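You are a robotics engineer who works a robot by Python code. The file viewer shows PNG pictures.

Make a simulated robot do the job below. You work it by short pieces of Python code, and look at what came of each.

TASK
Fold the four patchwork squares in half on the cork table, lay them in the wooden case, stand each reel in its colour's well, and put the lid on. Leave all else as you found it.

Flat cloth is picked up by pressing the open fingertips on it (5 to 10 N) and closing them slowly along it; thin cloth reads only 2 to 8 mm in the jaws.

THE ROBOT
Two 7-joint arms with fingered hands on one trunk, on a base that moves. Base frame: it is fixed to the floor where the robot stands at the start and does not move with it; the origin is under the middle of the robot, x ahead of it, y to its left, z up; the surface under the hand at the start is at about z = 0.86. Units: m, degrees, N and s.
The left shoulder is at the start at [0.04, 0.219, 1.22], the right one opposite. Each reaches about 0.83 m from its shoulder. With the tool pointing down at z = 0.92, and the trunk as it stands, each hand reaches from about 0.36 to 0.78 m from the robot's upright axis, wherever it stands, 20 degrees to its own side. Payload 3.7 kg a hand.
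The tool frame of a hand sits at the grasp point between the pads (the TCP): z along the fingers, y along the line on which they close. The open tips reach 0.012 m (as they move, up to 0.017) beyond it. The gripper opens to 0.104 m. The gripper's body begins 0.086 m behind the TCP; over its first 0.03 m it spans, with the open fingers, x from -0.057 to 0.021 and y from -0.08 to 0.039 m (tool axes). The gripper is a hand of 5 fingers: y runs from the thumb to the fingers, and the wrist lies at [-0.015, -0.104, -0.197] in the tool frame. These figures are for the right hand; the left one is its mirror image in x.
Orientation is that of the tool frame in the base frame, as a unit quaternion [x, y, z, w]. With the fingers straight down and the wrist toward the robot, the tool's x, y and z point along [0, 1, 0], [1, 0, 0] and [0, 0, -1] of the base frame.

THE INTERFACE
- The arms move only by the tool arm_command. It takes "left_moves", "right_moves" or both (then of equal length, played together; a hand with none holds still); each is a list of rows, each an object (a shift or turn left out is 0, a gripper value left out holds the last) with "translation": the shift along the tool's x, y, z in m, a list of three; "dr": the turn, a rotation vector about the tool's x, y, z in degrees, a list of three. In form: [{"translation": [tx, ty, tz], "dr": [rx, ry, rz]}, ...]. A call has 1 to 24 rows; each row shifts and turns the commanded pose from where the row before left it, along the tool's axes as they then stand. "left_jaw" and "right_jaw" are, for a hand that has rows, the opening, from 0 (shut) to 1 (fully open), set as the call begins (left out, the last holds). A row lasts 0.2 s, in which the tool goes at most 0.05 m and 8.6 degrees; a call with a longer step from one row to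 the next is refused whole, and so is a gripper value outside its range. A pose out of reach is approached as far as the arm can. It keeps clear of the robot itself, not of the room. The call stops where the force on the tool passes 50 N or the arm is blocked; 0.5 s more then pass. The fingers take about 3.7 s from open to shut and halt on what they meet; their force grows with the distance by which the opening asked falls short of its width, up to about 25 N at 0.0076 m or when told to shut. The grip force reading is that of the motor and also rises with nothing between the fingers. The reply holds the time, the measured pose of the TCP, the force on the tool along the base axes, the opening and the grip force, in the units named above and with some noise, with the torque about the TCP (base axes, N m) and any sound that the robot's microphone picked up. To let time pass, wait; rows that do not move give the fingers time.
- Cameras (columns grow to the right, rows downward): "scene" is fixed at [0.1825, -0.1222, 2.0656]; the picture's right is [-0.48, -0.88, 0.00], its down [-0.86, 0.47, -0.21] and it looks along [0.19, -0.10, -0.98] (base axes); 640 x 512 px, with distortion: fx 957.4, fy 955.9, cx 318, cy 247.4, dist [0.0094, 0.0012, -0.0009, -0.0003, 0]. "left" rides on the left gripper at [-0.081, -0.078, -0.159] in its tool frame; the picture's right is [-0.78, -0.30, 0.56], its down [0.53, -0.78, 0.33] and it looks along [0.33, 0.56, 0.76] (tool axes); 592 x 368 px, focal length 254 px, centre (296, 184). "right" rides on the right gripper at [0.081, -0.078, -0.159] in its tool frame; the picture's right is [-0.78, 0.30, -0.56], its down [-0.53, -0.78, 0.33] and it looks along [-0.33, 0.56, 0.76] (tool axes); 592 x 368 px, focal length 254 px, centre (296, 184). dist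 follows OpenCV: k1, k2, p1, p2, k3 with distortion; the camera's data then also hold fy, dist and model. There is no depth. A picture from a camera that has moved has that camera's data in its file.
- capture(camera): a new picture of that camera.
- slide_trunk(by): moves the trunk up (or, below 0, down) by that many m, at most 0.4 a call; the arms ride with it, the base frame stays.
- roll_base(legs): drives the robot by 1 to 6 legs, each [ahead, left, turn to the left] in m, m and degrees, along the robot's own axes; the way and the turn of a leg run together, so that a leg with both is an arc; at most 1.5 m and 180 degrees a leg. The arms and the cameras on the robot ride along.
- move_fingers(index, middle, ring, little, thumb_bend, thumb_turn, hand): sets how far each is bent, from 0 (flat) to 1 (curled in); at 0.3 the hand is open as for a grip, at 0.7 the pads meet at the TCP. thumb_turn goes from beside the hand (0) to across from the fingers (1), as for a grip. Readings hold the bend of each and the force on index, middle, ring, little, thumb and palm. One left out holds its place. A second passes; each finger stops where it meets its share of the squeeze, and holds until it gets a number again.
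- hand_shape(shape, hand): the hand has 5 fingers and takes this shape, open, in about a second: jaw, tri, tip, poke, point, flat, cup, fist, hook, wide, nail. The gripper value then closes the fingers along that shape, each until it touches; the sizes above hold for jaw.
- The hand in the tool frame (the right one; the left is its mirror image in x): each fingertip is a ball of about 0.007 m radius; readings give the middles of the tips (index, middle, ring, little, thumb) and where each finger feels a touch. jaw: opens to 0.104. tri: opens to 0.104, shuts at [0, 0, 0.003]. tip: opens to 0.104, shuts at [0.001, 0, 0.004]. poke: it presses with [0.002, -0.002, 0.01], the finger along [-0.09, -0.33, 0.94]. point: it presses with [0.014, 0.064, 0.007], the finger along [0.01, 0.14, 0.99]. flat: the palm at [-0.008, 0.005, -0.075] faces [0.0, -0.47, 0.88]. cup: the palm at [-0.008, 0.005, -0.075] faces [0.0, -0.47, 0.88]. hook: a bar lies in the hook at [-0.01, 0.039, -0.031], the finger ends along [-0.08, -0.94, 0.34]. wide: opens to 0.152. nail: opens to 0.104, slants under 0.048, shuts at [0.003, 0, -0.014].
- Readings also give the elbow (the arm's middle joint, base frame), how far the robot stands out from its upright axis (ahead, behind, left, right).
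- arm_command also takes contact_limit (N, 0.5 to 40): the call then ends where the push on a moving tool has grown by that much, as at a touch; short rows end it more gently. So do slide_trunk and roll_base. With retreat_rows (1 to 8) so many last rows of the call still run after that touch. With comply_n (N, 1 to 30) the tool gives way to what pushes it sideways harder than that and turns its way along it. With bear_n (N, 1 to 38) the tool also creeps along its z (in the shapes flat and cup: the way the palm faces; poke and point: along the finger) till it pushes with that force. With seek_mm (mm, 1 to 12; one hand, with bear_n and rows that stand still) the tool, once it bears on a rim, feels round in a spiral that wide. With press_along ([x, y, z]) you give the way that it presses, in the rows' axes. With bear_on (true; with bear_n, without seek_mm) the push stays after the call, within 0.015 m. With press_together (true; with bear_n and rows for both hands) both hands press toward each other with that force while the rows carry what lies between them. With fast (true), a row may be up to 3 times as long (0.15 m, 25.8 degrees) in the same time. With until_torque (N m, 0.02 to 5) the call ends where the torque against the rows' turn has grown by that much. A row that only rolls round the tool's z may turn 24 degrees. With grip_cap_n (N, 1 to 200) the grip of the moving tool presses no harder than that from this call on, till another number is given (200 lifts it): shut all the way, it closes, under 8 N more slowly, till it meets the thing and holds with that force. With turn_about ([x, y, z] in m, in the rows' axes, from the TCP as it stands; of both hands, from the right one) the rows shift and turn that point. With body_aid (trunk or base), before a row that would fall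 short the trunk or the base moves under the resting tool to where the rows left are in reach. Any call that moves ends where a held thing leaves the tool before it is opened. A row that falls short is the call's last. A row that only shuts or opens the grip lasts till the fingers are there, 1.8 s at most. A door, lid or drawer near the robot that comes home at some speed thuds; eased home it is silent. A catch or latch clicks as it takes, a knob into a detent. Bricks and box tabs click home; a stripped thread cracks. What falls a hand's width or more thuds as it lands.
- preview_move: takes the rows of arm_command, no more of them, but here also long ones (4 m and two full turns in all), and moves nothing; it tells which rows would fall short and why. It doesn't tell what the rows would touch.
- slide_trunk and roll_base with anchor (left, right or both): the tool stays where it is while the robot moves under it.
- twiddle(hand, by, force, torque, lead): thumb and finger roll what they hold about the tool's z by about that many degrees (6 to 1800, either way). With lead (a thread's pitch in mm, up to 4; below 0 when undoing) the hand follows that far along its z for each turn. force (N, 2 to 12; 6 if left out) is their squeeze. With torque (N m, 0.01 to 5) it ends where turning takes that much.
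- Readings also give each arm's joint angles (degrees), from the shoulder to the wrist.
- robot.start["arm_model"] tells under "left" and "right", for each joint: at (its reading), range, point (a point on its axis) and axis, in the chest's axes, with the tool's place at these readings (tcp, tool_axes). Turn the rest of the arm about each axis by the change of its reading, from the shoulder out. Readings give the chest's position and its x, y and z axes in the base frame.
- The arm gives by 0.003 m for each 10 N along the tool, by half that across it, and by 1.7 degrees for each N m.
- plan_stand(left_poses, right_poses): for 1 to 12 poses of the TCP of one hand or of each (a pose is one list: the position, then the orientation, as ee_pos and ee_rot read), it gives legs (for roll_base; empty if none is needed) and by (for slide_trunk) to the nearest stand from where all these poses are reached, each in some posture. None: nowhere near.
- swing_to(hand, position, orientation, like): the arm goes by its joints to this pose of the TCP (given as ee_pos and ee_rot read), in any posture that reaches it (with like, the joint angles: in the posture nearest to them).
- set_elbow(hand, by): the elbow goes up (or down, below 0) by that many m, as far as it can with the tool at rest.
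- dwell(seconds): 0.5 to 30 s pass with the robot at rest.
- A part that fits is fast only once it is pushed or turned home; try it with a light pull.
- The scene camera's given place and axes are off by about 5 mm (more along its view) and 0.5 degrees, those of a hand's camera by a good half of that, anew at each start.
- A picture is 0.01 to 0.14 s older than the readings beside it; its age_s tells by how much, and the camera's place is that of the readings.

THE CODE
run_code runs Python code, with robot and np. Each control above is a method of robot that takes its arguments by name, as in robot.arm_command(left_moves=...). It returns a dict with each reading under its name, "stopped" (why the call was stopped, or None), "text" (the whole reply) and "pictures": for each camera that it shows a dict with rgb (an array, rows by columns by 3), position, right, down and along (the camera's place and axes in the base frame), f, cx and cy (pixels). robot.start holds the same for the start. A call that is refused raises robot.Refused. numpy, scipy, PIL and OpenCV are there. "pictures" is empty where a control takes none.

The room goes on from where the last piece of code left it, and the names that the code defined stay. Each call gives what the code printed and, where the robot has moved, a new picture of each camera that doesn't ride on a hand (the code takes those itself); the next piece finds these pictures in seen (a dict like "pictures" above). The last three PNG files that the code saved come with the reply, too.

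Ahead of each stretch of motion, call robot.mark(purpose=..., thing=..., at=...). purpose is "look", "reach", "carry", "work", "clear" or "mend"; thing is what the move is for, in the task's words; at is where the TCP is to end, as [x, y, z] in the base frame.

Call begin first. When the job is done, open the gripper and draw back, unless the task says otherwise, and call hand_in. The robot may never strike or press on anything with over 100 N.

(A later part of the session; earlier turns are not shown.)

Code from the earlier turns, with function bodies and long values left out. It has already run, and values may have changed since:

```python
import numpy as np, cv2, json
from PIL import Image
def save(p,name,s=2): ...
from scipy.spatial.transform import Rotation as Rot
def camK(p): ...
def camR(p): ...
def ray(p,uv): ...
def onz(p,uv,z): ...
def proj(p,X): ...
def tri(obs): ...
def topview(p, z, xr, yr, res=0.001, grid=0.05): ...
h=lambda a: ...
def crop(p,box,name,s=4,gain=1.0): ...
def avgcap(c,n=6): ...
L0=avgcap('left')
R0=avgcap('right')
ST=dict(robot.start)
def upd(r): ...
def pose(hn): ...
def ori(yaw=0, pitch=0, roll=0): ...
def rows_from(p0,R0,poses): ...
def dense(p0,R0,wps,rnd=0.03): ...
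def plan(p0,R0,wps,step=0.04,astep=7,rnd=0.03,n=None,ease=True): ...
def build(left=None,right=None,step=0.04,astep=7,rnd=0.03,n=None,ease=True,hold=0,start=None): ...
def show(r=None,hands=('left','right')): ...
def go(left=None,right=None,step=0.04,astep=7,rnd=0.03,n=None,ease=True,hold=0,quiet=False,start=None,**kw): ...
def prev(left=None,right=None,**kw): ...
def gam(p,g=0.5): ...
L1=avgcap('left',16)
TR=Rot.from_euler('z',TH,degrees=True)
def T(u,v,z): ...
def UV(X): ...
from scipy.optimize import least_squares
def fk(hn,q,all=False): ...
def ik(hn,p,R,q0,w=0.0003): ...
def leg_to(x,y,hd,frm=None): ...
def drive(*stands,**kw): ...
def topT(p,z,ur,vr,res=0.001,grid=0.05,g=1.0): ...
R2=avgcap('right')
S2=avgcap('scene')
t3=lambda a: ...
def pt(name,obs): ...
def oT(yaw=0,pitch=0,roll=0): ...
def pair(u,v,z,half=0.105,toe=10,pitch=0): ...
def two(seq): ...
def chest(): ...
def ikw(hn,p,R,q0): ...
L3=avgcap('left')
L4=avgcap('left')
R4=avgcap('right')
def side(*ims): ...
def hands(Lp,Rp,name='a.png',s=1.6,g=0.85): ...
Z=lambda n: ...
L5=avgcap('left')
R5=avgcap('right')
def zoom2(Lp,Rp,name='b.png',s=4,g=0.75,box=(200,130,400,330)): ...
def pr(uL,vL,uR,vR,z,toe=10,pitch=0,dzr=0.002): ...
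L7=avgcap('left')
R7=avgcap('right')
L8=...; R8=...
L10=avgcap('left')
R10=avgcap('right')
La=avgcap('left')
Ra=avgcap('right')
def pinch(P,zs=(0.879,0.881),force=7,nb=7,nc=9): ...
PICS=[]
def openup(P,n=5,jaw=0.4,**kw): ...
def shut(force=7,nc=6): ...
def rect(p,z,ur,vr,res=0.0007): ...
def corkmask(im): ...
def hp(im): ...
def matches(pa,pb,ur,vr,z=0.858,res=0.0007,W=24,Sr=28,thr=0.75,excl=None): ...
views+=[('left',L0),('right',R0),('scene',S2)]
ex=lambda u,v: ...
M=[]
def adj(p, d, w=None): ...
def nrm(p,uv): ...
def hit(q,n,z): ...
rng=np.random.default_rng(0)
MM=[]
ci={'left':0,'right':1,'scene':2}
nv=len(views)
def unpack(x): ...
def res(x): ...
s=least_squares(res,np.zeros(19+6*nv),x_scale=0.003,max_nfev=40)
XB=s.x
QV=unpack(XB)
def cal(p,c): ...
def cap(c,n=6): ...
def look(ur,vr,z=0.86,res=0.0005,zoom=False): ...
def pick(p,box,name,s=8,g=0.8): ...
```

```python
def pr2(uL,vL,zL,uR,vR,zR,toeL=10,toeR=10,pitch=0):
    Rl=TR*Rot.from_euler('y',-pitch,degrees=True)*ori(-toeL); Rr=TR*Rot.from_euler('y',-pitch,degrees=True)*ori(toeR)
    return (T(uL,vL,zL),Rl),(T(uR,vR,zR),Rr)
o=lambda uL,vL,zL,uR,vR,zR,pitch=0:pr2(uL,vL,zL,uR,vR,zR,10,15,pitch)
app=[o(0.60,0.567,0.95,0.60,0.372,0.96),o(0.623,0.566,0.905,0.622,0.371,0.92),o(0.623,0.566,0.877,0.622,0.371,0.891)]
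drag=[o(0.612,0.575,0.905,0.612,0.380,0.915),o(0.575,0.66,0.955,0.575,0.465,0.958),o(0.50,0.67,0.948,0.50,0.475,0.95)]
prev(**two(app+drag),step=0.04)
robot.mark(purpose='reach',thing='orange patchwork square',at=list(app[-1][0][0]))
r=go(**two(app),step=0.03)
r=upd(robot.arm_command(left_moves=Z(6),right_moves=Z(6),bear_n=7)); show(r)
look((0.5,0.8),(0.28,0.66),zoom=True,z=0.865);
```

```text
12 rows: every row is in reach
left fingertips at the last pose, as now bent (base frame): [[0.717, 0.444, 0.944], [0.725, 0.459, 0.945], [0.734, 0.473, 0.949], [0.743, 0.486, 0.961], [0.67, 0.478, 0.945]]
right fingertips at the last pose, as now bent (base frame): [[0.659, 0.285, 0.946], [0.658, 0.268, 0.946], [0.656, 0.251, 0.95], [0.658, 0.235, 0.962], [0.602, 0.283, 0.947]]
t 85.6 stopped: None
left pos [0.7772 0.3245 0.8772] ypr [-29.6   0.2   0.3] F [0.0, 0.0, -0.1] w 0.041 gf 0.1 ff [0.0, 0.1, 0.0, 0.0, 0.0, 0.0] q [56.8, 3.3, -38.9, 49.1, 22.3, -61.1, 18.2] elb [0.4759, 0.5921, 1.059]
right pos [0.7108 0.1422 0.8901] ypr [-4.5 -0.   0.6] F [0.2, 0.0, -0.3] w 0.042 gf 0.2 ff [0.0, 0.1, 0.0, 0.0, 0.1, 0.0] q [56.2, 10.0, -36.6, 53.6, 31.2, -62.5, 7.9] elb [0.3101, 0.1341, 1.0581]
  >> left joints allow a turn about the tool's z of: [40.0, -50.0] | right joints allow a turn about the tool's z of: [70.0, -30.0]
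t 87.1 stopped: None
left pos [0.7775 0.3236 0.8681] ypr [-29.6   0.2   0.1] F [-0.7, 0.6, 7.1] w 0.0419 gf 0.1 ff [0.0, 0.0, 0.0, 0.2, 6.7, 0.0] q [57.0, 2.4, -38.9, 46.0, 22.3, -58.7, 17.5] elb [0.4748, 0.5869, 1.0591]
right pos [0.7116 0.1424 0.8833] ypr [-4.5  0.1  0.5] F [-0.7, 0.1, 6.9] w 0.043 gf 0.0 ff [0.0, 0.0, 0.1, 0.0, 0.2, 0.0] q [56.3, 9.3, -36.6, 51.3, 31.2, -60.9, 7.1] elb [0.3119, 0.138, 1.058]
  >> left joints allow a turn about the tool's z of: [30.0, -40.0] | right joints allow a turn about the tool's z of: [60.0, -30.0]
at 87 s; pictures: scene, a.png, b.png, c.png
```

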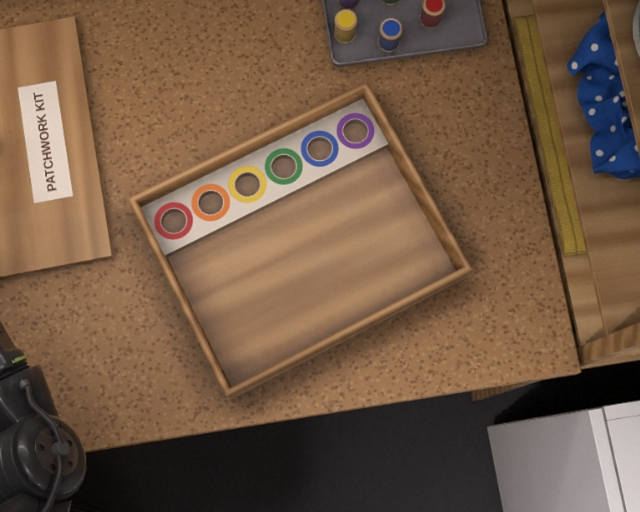

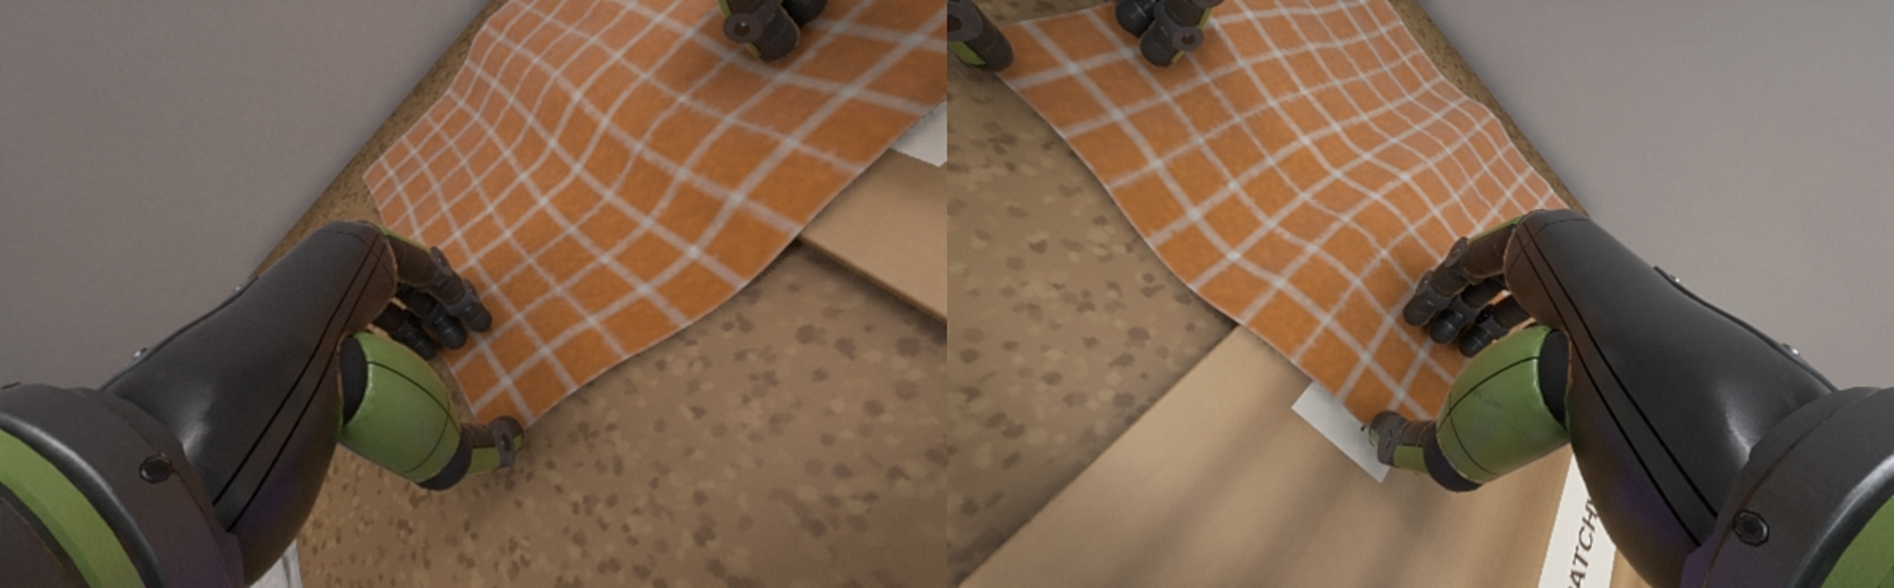

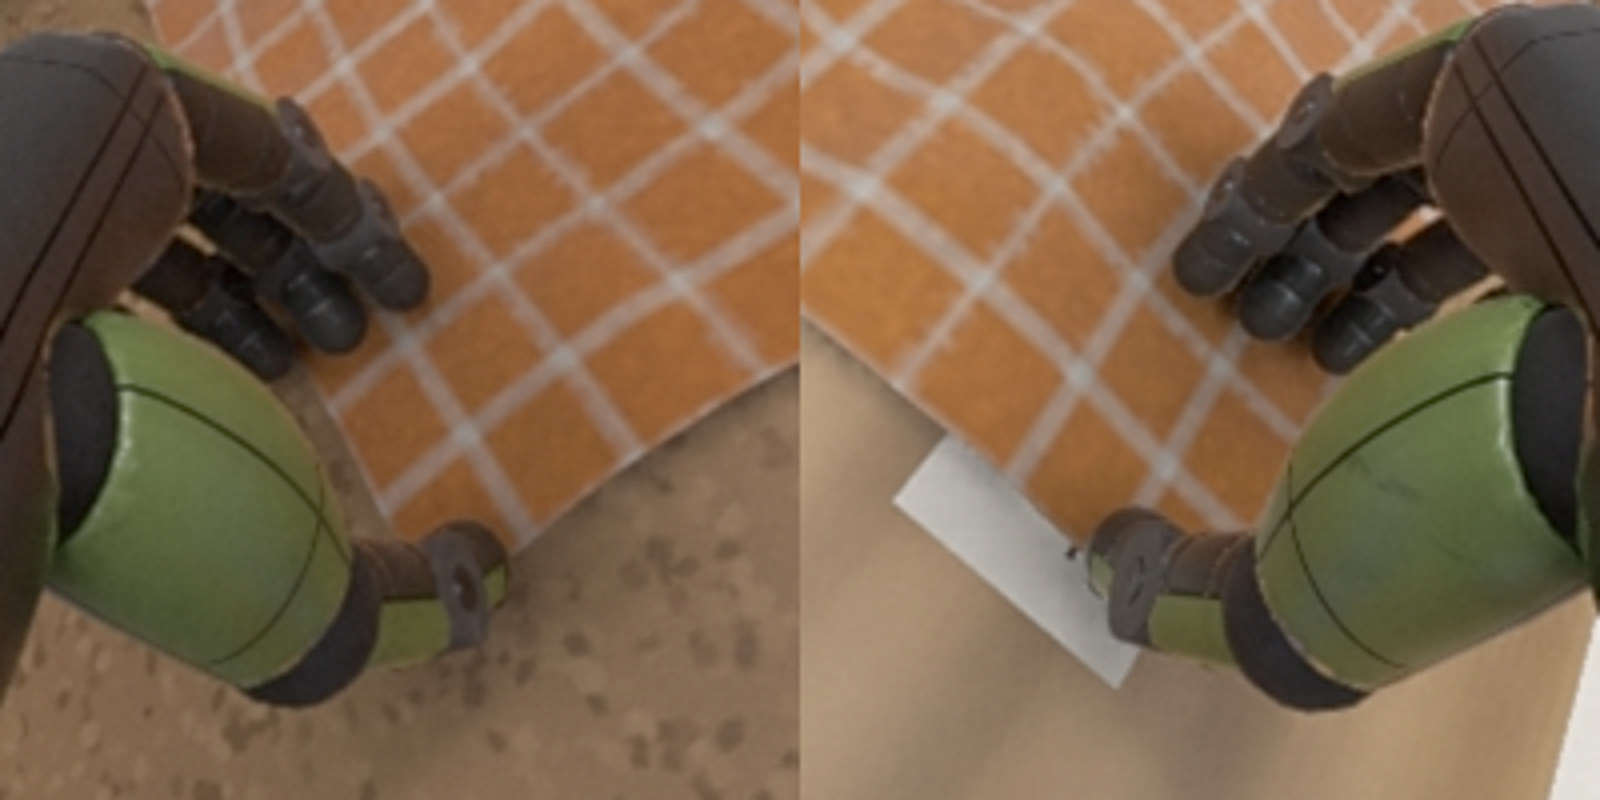

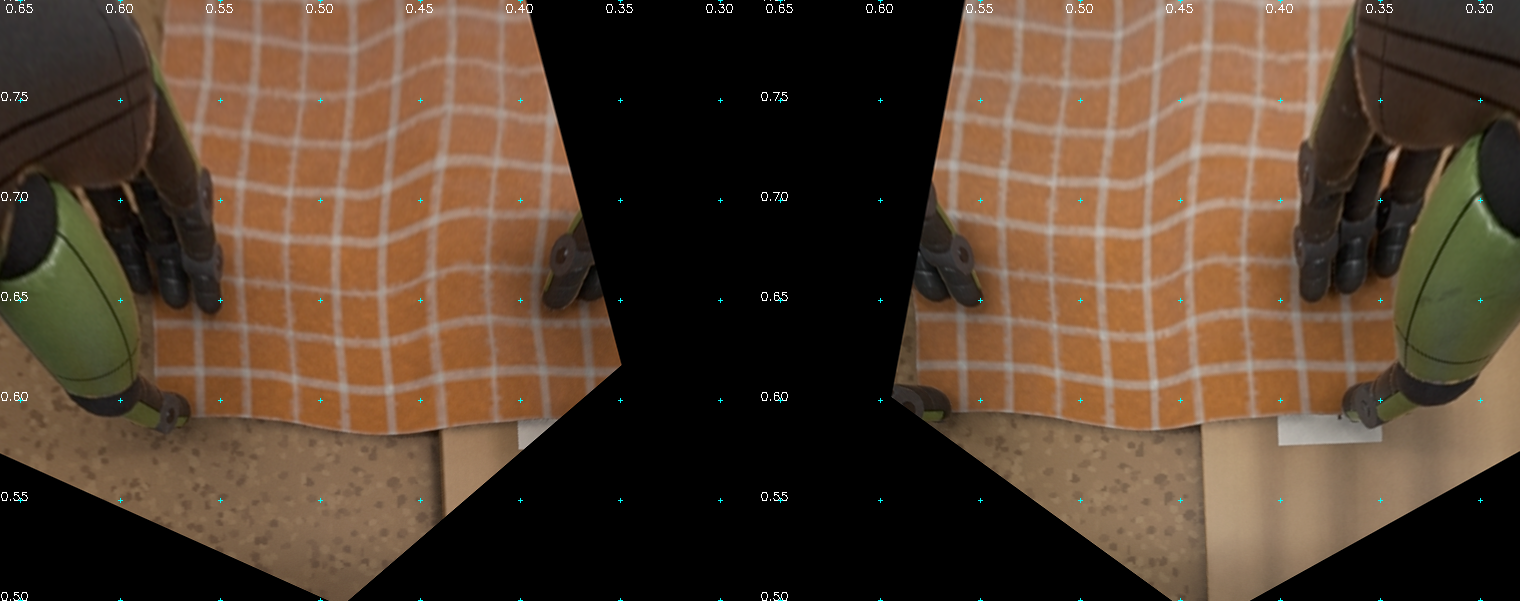

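```python
robot.mark(purpose='work',thing='orange patchwork square',at=list(drag[-1][0][0]))
if shut():
    r=go(**two(drag),step=0.02)
look((0.42,0.82),(0.38,0.76),zoom=True);
```

```text
t 90.7 stopped: None
left pos [0.7779 0.3231 0.8672] ypr [-29.7   0.6   0.1] F [-0.5, -0.2, 7.2] w 0.0 gf 24.8 ff [0.1, 0.0, 0.0, 0.1, 0.1, 0.1] q [56.6, 2.5, -38.9, 46.4, 22.1, -58.4, 17.7] elb [0.475, 0.5881, 1.0578]
right pos [0.712  0.1436 0.883 ] ypr [-4.5  0.5  0.5] F [0.8, 1.4, 6.6] w 0.0 gf 24.8 ff [0.0, 1.1, 0.1, 0.0, 0.1, 0.1] q [56.0, 9.3, -36.7, 51.7, 31.1, -60.6, 7.2] elb [0.3109, 0.1379, 1.057]
  >> left joints allow a turn about the tool's z of: [30.0, -40.0] | right joints allow a turn about the tool's z of: [60.0, -30.0]
held True
t 93.6 stopped: None
left pos [0.6951 0.4649 0.9435] ypr [-29.3  -0.4   0.2] F [0.2, -0.3, -0.2] w 0.0 gf 25.0 ff [0.0, 0.0, 0.1, 0.0, 0.0, 0.1] q [40.4, 26.5, -30.0, 99.0, 29.7, -86.0, 22.5] elb [0.4489, 0.7359, 1.011]
right pos [0.6298 0.2797 0.9449] ypr [-4.3 -0.6 -0.2] F [0.3, 0.2, -0.3] w 0.0 gf 24.7 ff [0.1, 0.0, 0.0, 0.0, 0.0, 0.1] q [47.3, 7.9, -41.6, 90.0, 20.2, -87.7, 28.8] elb [0.2881, 0.1562, 1.016]
  >> left joints allow a turn about the tool's z of: [120.0, -60.0] | right joints allow a turn about the tool's z of: [70.0, -100.0]
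at 94 s; pictures: scene, a.png, b.png, c.png
```

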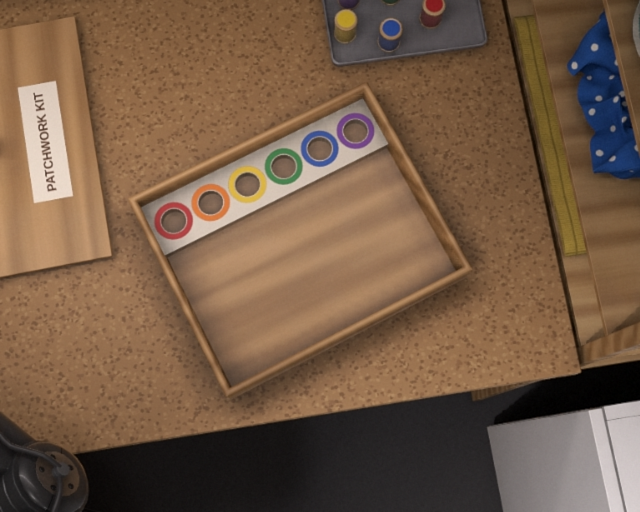

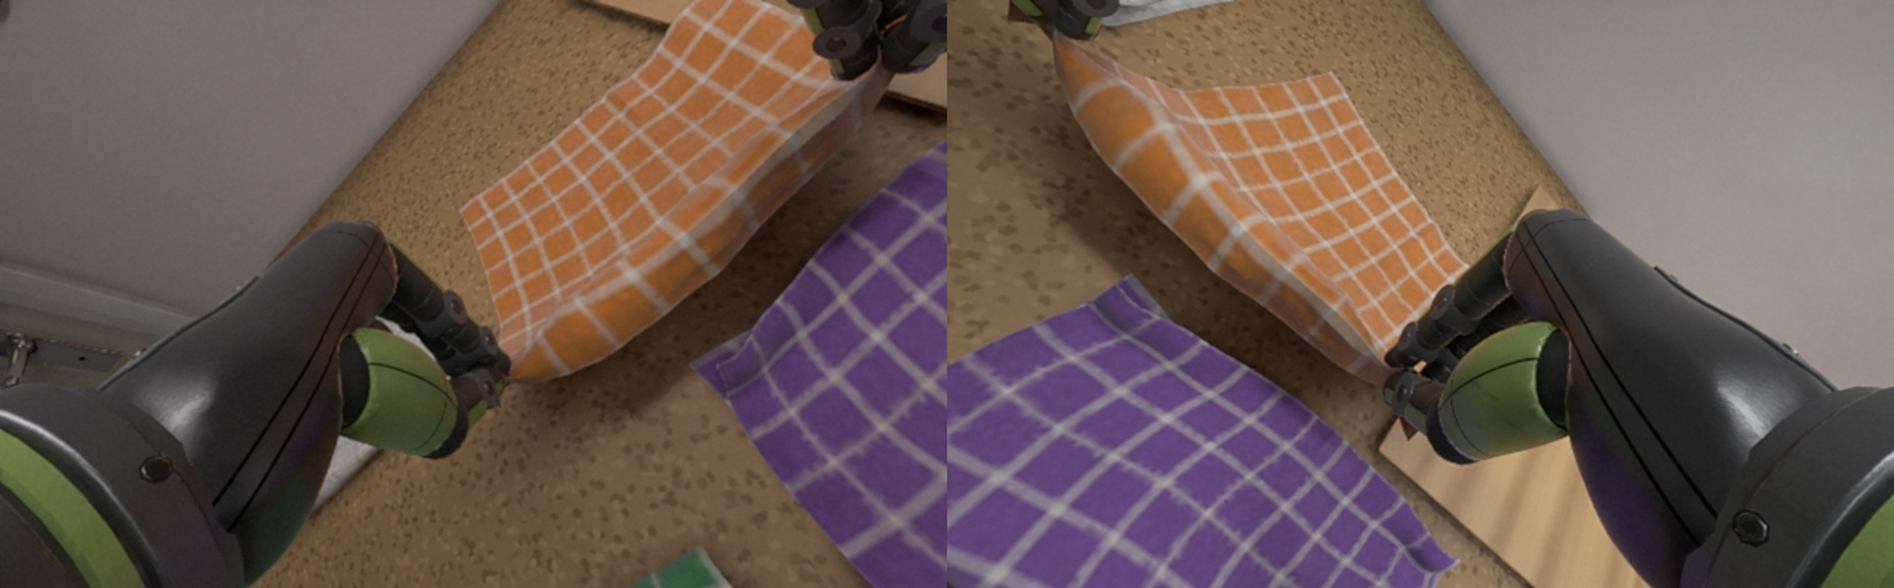

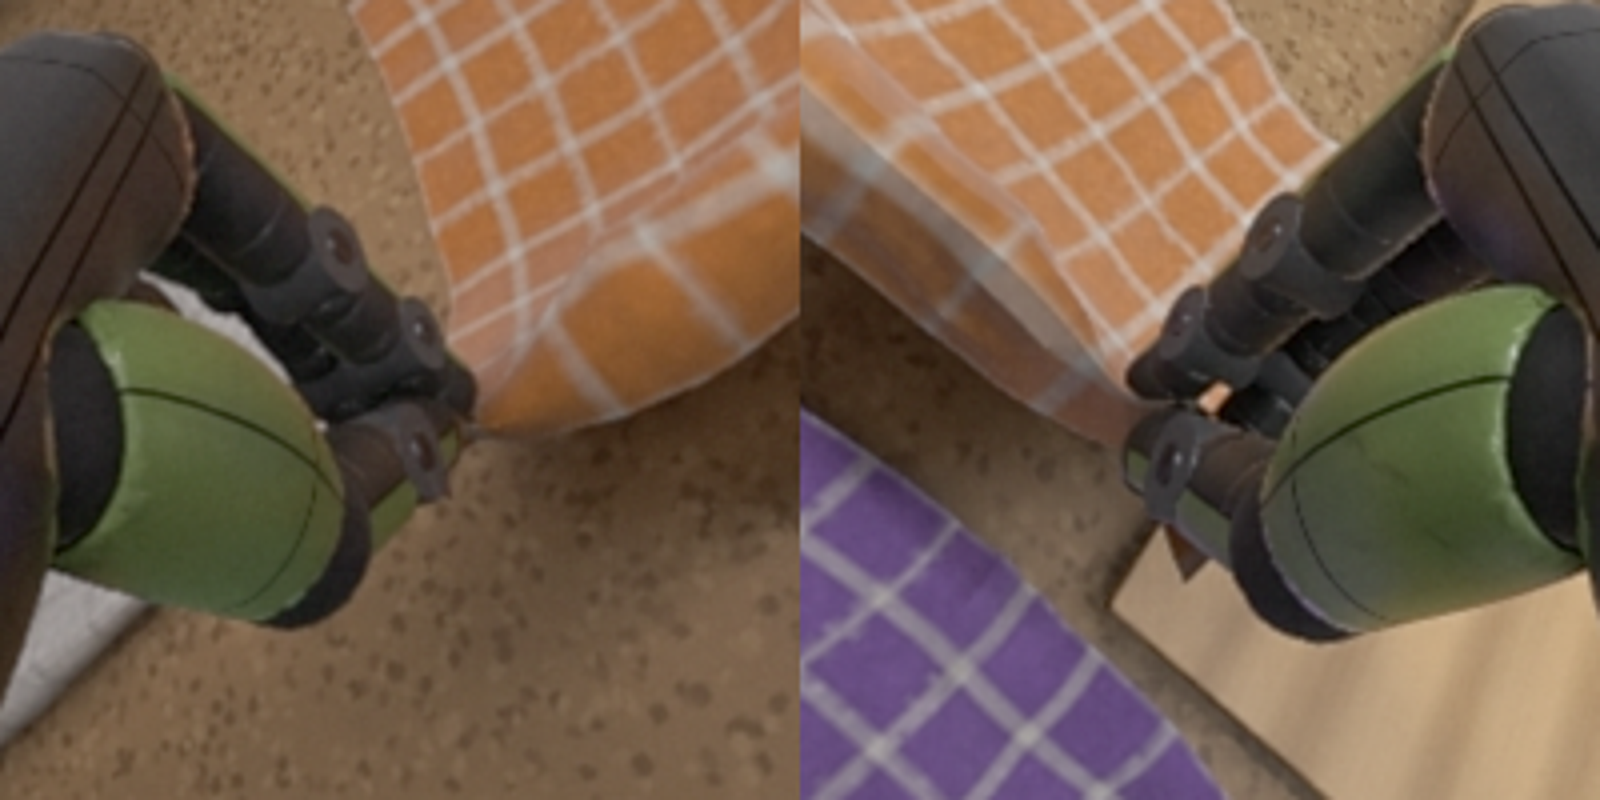

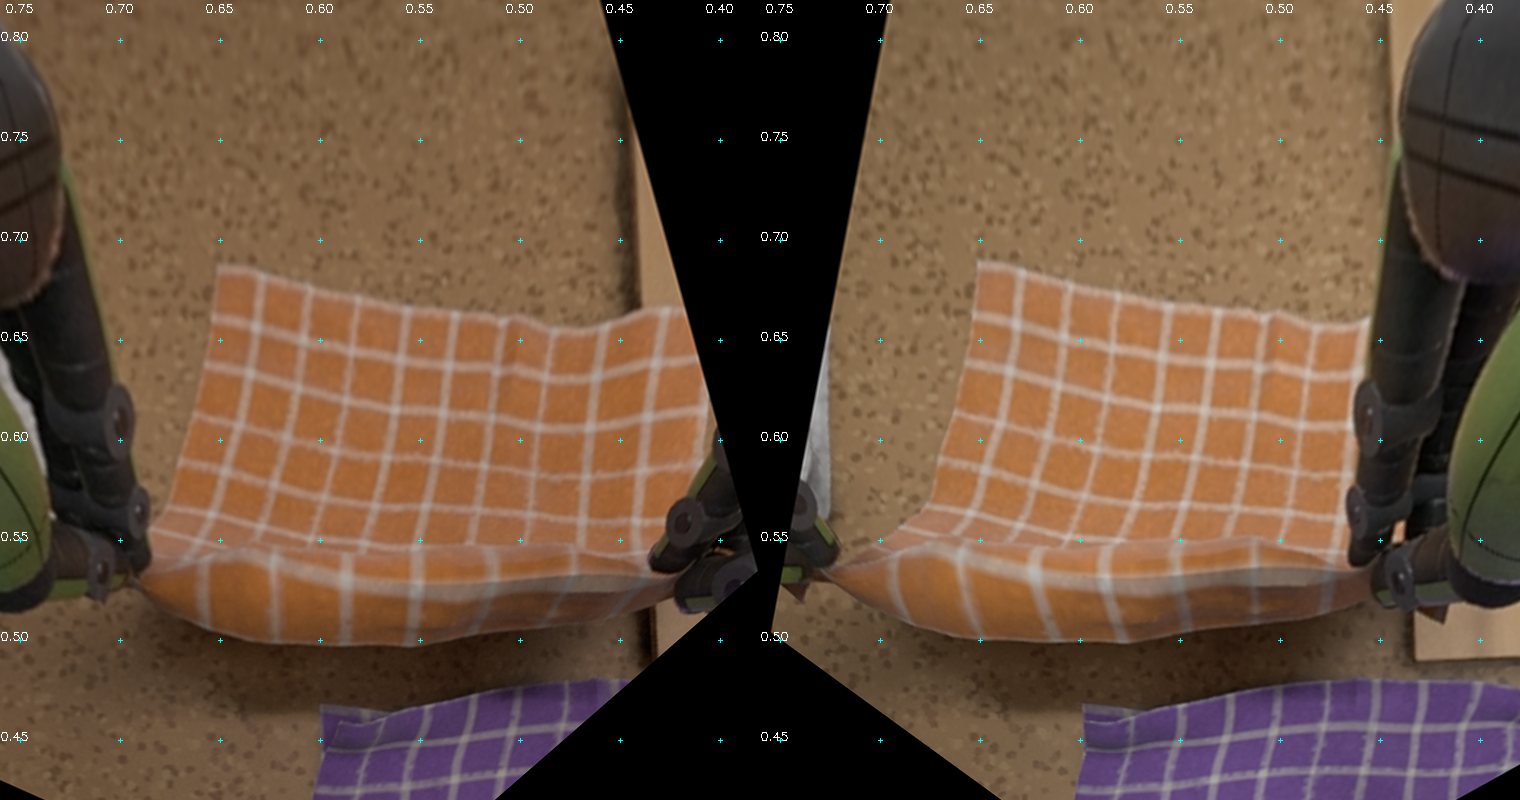

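```python
robot.mark(purpose='work',thing='orange patchwork square',at=list(T(0.485,0.69,0.955)))
seq=[o(0.495,0.695,0.965,0.503,0.50,0.967),o(0.48,0.695,0.962,0.49,0.50,0.964)]
r=go(**two(seq),step=0.015)
look((0.42,0.82),(0.38,0.76));
```

```text
t 95.6 stopped: None
left pos [0.6845 0.4935 0.9628] ypr [-29.3  -0.   -0.3] F [0.3, -0.2, -0.4] w 0.0 gf 25.0 ff [0.0, 0.0, 0.0, 0.1, 0.0, 0.1] q [38.9, 31.3, -27.3, 104.9, 33.8, -88.1, 23.1] elb [0.4449, 0.764, 1.017]
right pos [0.6291 0.3056 0.9639] ypr [-4.7 -0.1  0.1] F [0.3, 0.0, -0.5] w 0.0 gf 24.6 ff [0.0, 0.0, 0.0, 0.1, 0.1, 0.1] q [49.0, 5.3, -43.3, 91.1, 19.2, -90.6, 32.0] elb [0.2991, 0.167, 1.0241]
  >> left joints allow a turn about the tool's z of: [150.0, -50.0] | right joints allow a turn about the tool's z of: [60.0, -110.0]
at 96 s; pictures: scene, a.png, c.png
```

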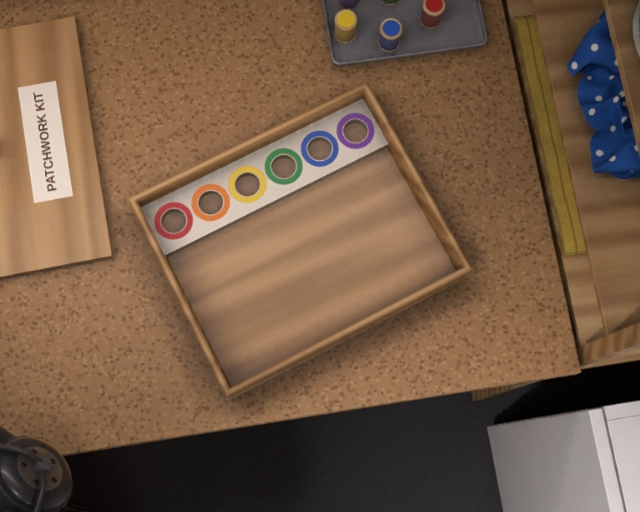

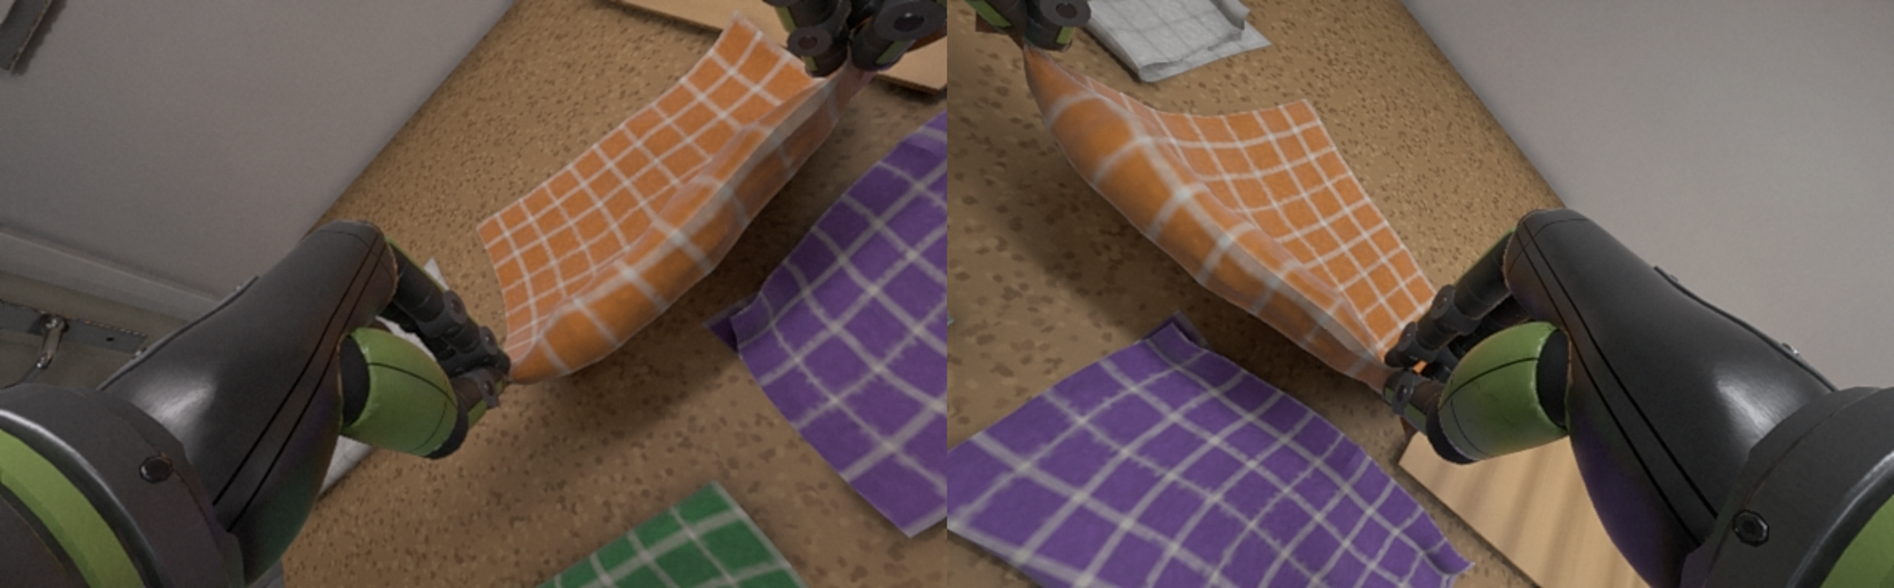

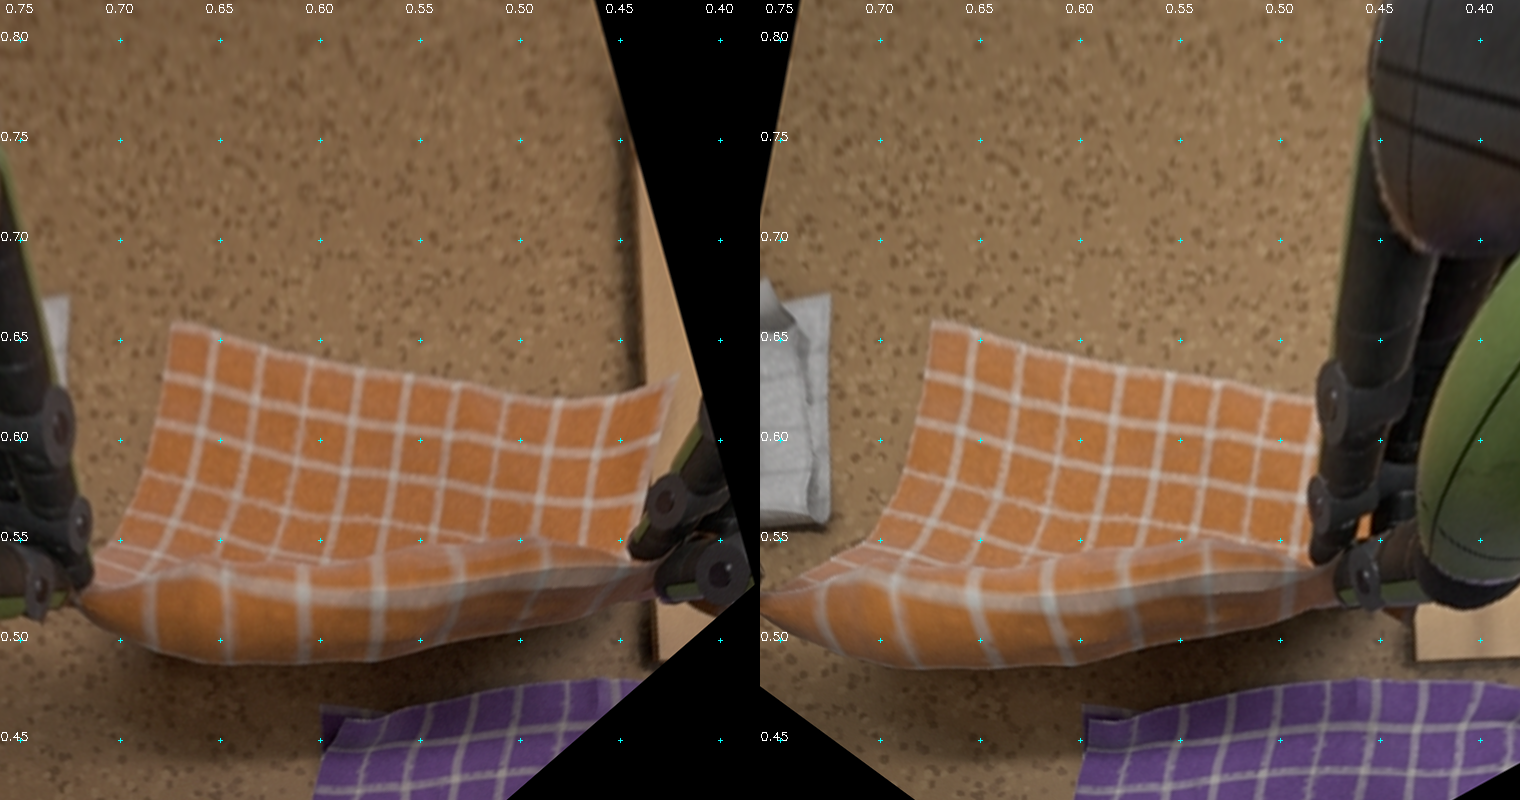

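```python
def frame_pair(cu,cv,ang,z,half=0.0975,toeL=10,toeR=15,pitch=0,dzr=0.002):
    l=np.array([-np.sin(np.radians(ang)),np.cos(np.radians(ang))]); F=TR*Rot.from_euler('z',ang,degrees=True)*Rot.from_euler('y',-pitch,degrees=True)
    return (T(cu+half*l[0],cv+half*l[1],z),F*ori(-toeL)),(T(cu-half*l[0],cv-half*l[1],z+dzr),F*ori(toeR))
a_=np.array([0.987,-0.163]); c0=np.array([0.599,0.564])
fp=lambda s,z,pitch:frame_pair(*(c0+s*a_),-9.4,z,pitch=pitch)
seq=[fp(-0.07,0.942,-3),fp(0,0.885,-8)]
after=[fp(0.028,0.899,-4),fp(0.02,0.94,0),frame_pair(0.55,0.57,-3,0.975,half=0.1)]
rp=prev(**two(seq+after),step=0.025)
assert 'every row' in rp['text']
robot.mark(purpose='work',thing='orange patchwork square',at=list(seq[-1][0][0]))
r=go(**two(seq),step=0.016)
Lp=cap('left'); Rp=cap('right'); zoom2(Lp,Rp)
assert not r['stopped']
robot.mark(purpose='clear',thing='orange patchwork square',at=list(after[-1][0][0]))
openup(fp(0.003,0.887,-8))
r=go(**two(after),step=0.025)
look((0.42,0.72),(0.38,0.76));
```

```text
14 rows: every row is in reach
left fingertips at the last pose, as now bent (base frame): [[0.745, 0.437, 0.971], [0.748, 0.454, 0.974], [0.763, 0.467, 0.975], [0.773, 0.479, 0.987], [0.743, 0.446, 0.975]]
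right fingertips at the last pose, as now bent (base frame): [[0.673, 0.266, 0.973], [0.666, 0.249, 0.974], [0.667, 0.233, 0.977], [0.666, 0.218, 0.989], [0.66, 0.263, 0.975]]
t 98.5 stopped: None
left pos [0.801  0.4147 0.8849] ypr [-39.3  -7.5  -1.1] F [0.4, 0.2, 0.0] w 0.0 gf 25.2 ff [0.1, 0.0, 0.0, 0.1, 0.0, 0.0] q [60.6, 11.2, -34.3, 43.5, 39.0, -66.8, -5.9] elb [0.4979, 0.6319, 1.0811]
right pos [0.7064 0.2447 0.8867] ypr [-14.1  -7.2   2.1] F [0.1, 0.1, -0.6] w 0.0 gf 25.0 ff [0.0, 0.0, 0.0, 0.1, 0.0, 0.0] q [56.7, -1.3, -39.3, 52.5, 20.2, -73.0, 27.7] elb [0.334, 0.1921, 1.0599]
  >> left joints allow a turn about the tool's z of: [20.0, -60.0] | right joints allow a turn about the tool's z of: [40.0, -50.0]
t 100.3 stopped: None
left pos [0.804  0.4144 0.887 ] ypr [-39.3  -8.   -1.4] F [0.2, 0.5, -0.2] w 0.0411 gf 0.1 ff [0.0, 0.1, 0.1, 0.1, 0.0, 0.1] q [61.9, 10.5, -34.2, 40.9, 39.3, -66.7, -6.9] elb [0.5001, 0.6271, 1.088]
right pos [0.7092 0.2432 0.8894] ypr [-13.7  -7.8   2.1] F [0.1, 0.0, -0.5] w 0.0419 gf 0.1 ff [0.0, 0.0, 0.0, 0.0, 0.0, 0.0] q [59.3, -0.3, -43.4, 50.4, 24.8, -72.0, 28.5] elb [0.3389, 0.1858, 1.071]
  >> left joints allow a turn about the tool's z of: [20.0, -60.0] | right joints allow a turn about the tool's z of: [40.0, -50.0]
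t 102.9 stopped: None
left pos [0.7476 0.4446 0.975 ] ypr [-32.5  -0.3   0.2] F [0.5, 0.4, -0.5] w 0.0411 gf 0.1 ff [0.0, 0.0, 0.1, 0.0, 0.1, 0.0] q [51.0, 22.6, -31.0, 84.3, 33.6, -83.2, 14.6] elb [0.481, 0.703, 1.0469]
right pos [0.6718 0.2606 0.9782] ypr [-7.8 -0.2 -0.1] F [-0.1, 0.0, -0.5] w 0.0419 gf 0.1 ff [0.1, 0.1, 0.0, 0.0, 0.0, 0.0] q [56.6, 6.7, -43.2, 79.3, 23.8, -85.6, 30.5] elb [0.318, 0.1521, 1.0589]
  >> left joints allow a turn about the tool's z of: [80.0, -110.0] | right joints allow a turn about the tool's z of: [90.0, -80.0]
at 103 s; pictures: scene, b.png, a.png, c.png
```

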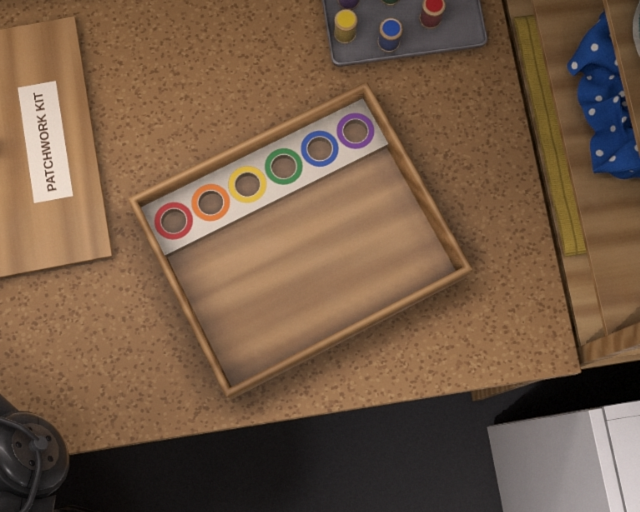

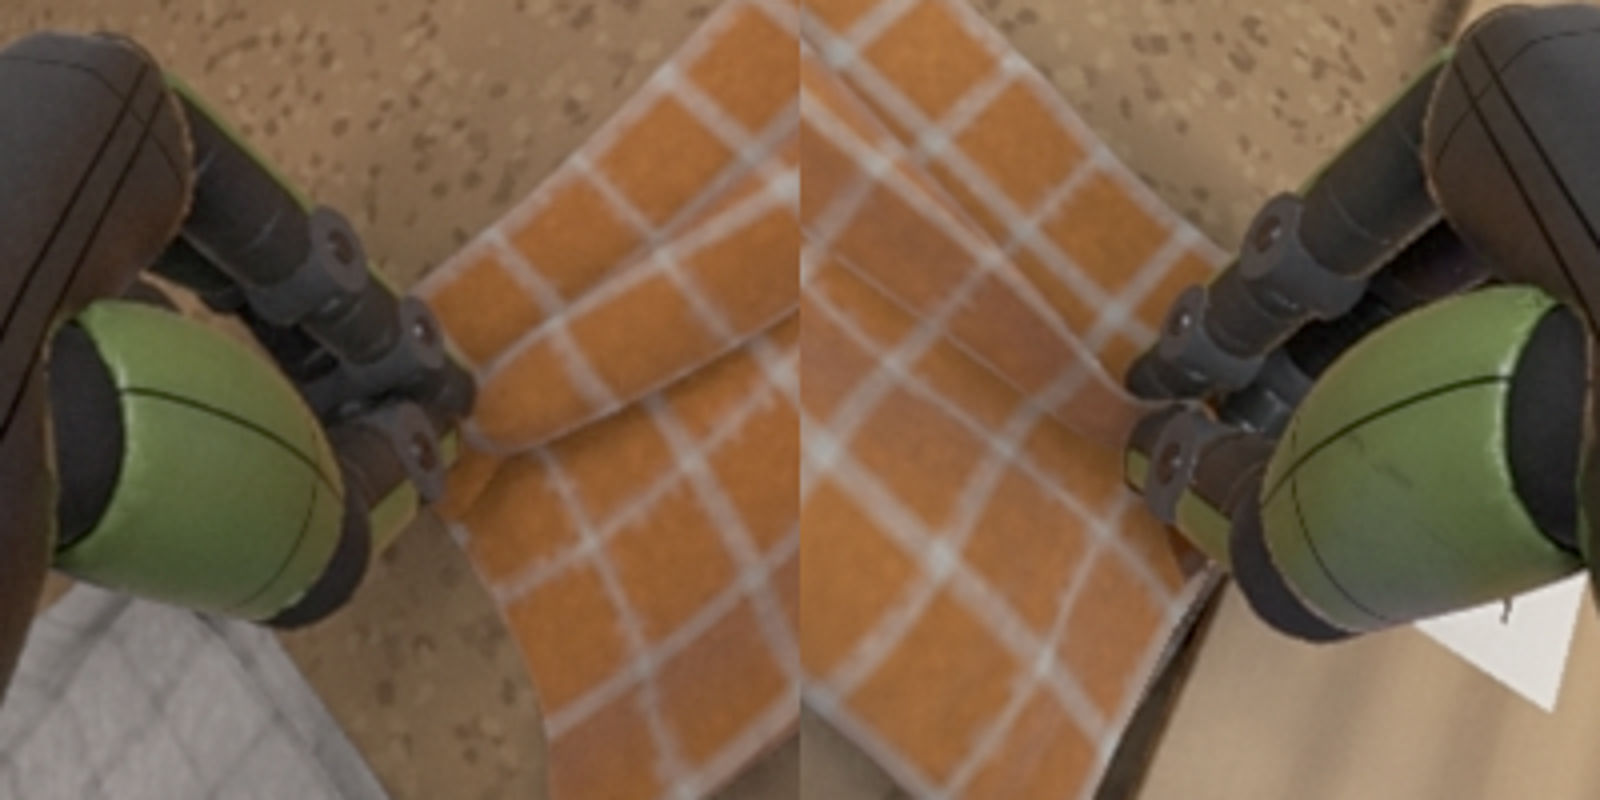

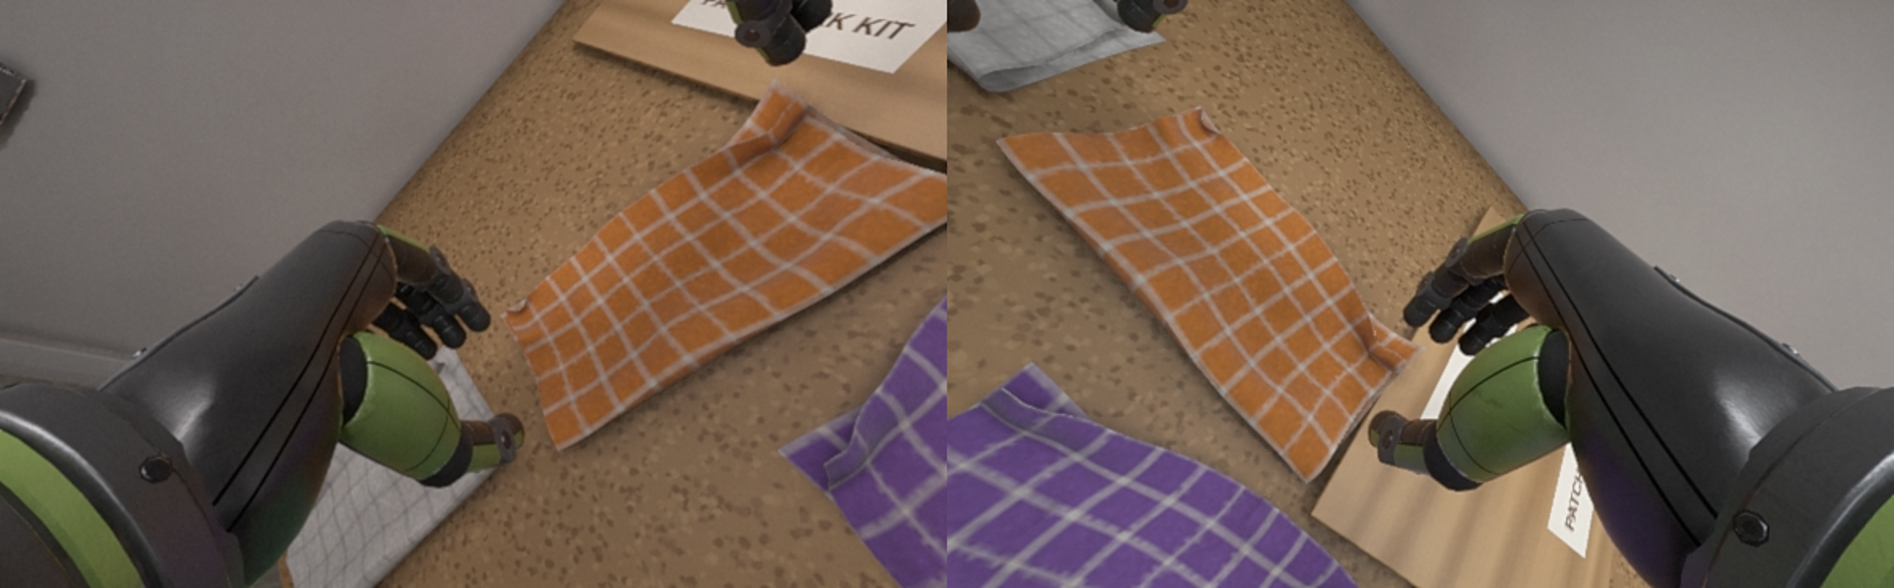

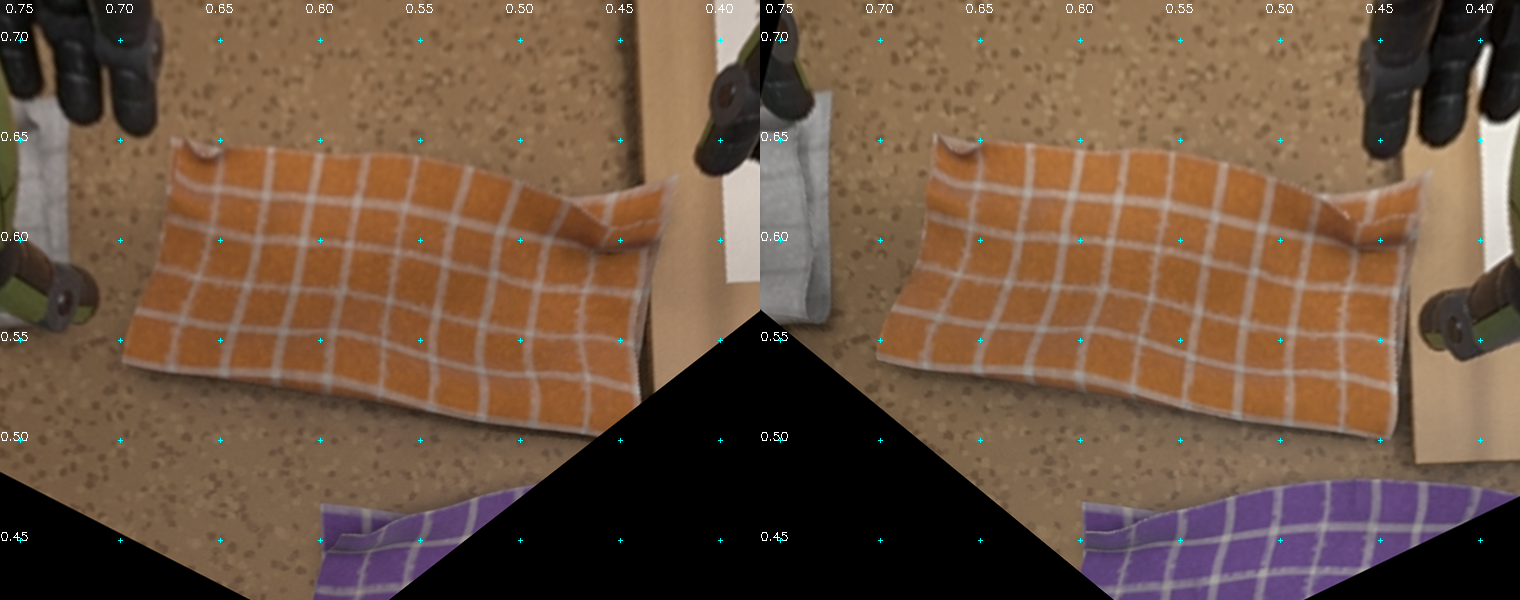

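```python
S3=adj(avgcap('scene',16),XB[12:18],XB[19+6*33:25+6*33]); Lq,Rq=QV[31],QV[32]
def rings(p,z0=0.885):
    out={}
    im=topview(p,z0,(0.47,0.57),(-0.42,-0.03),res=0.0004,grid=0)
    hsv=cv2.cvtColor(cv2.GaussianBlur(im,(0,0),1),cv2.COLOR_RGB2HSV).astype(int)
    return im
ims=[]
for z in (0.88,0.885):
    for p in (S3,Lq,Rq): ims.append(topview(p,z,(0.48,0.56),(-0.42,-0.03),res=0.0004,grid=0.02))
Image.fromarray(np.concatenate(ims,0)).save('a.png')
ims=[topview(p,0.915,(0.25,0.6),(-0.43,-0.02),res=0.0008,grid=0.05) for p in (S3,Lq,Rq)]
ims2=[topview(p,0.864,(0.25,0.6),(-0.43,-0.02),res=0.0008,grid=0.05) for p in (S3,Lq,Rq)]
Image.fromarray(np.concatenate([side(*ims),side(*ims2)],0)).save('b.png')
```

```text
at 103 s; pictures: a.png, b.png
```

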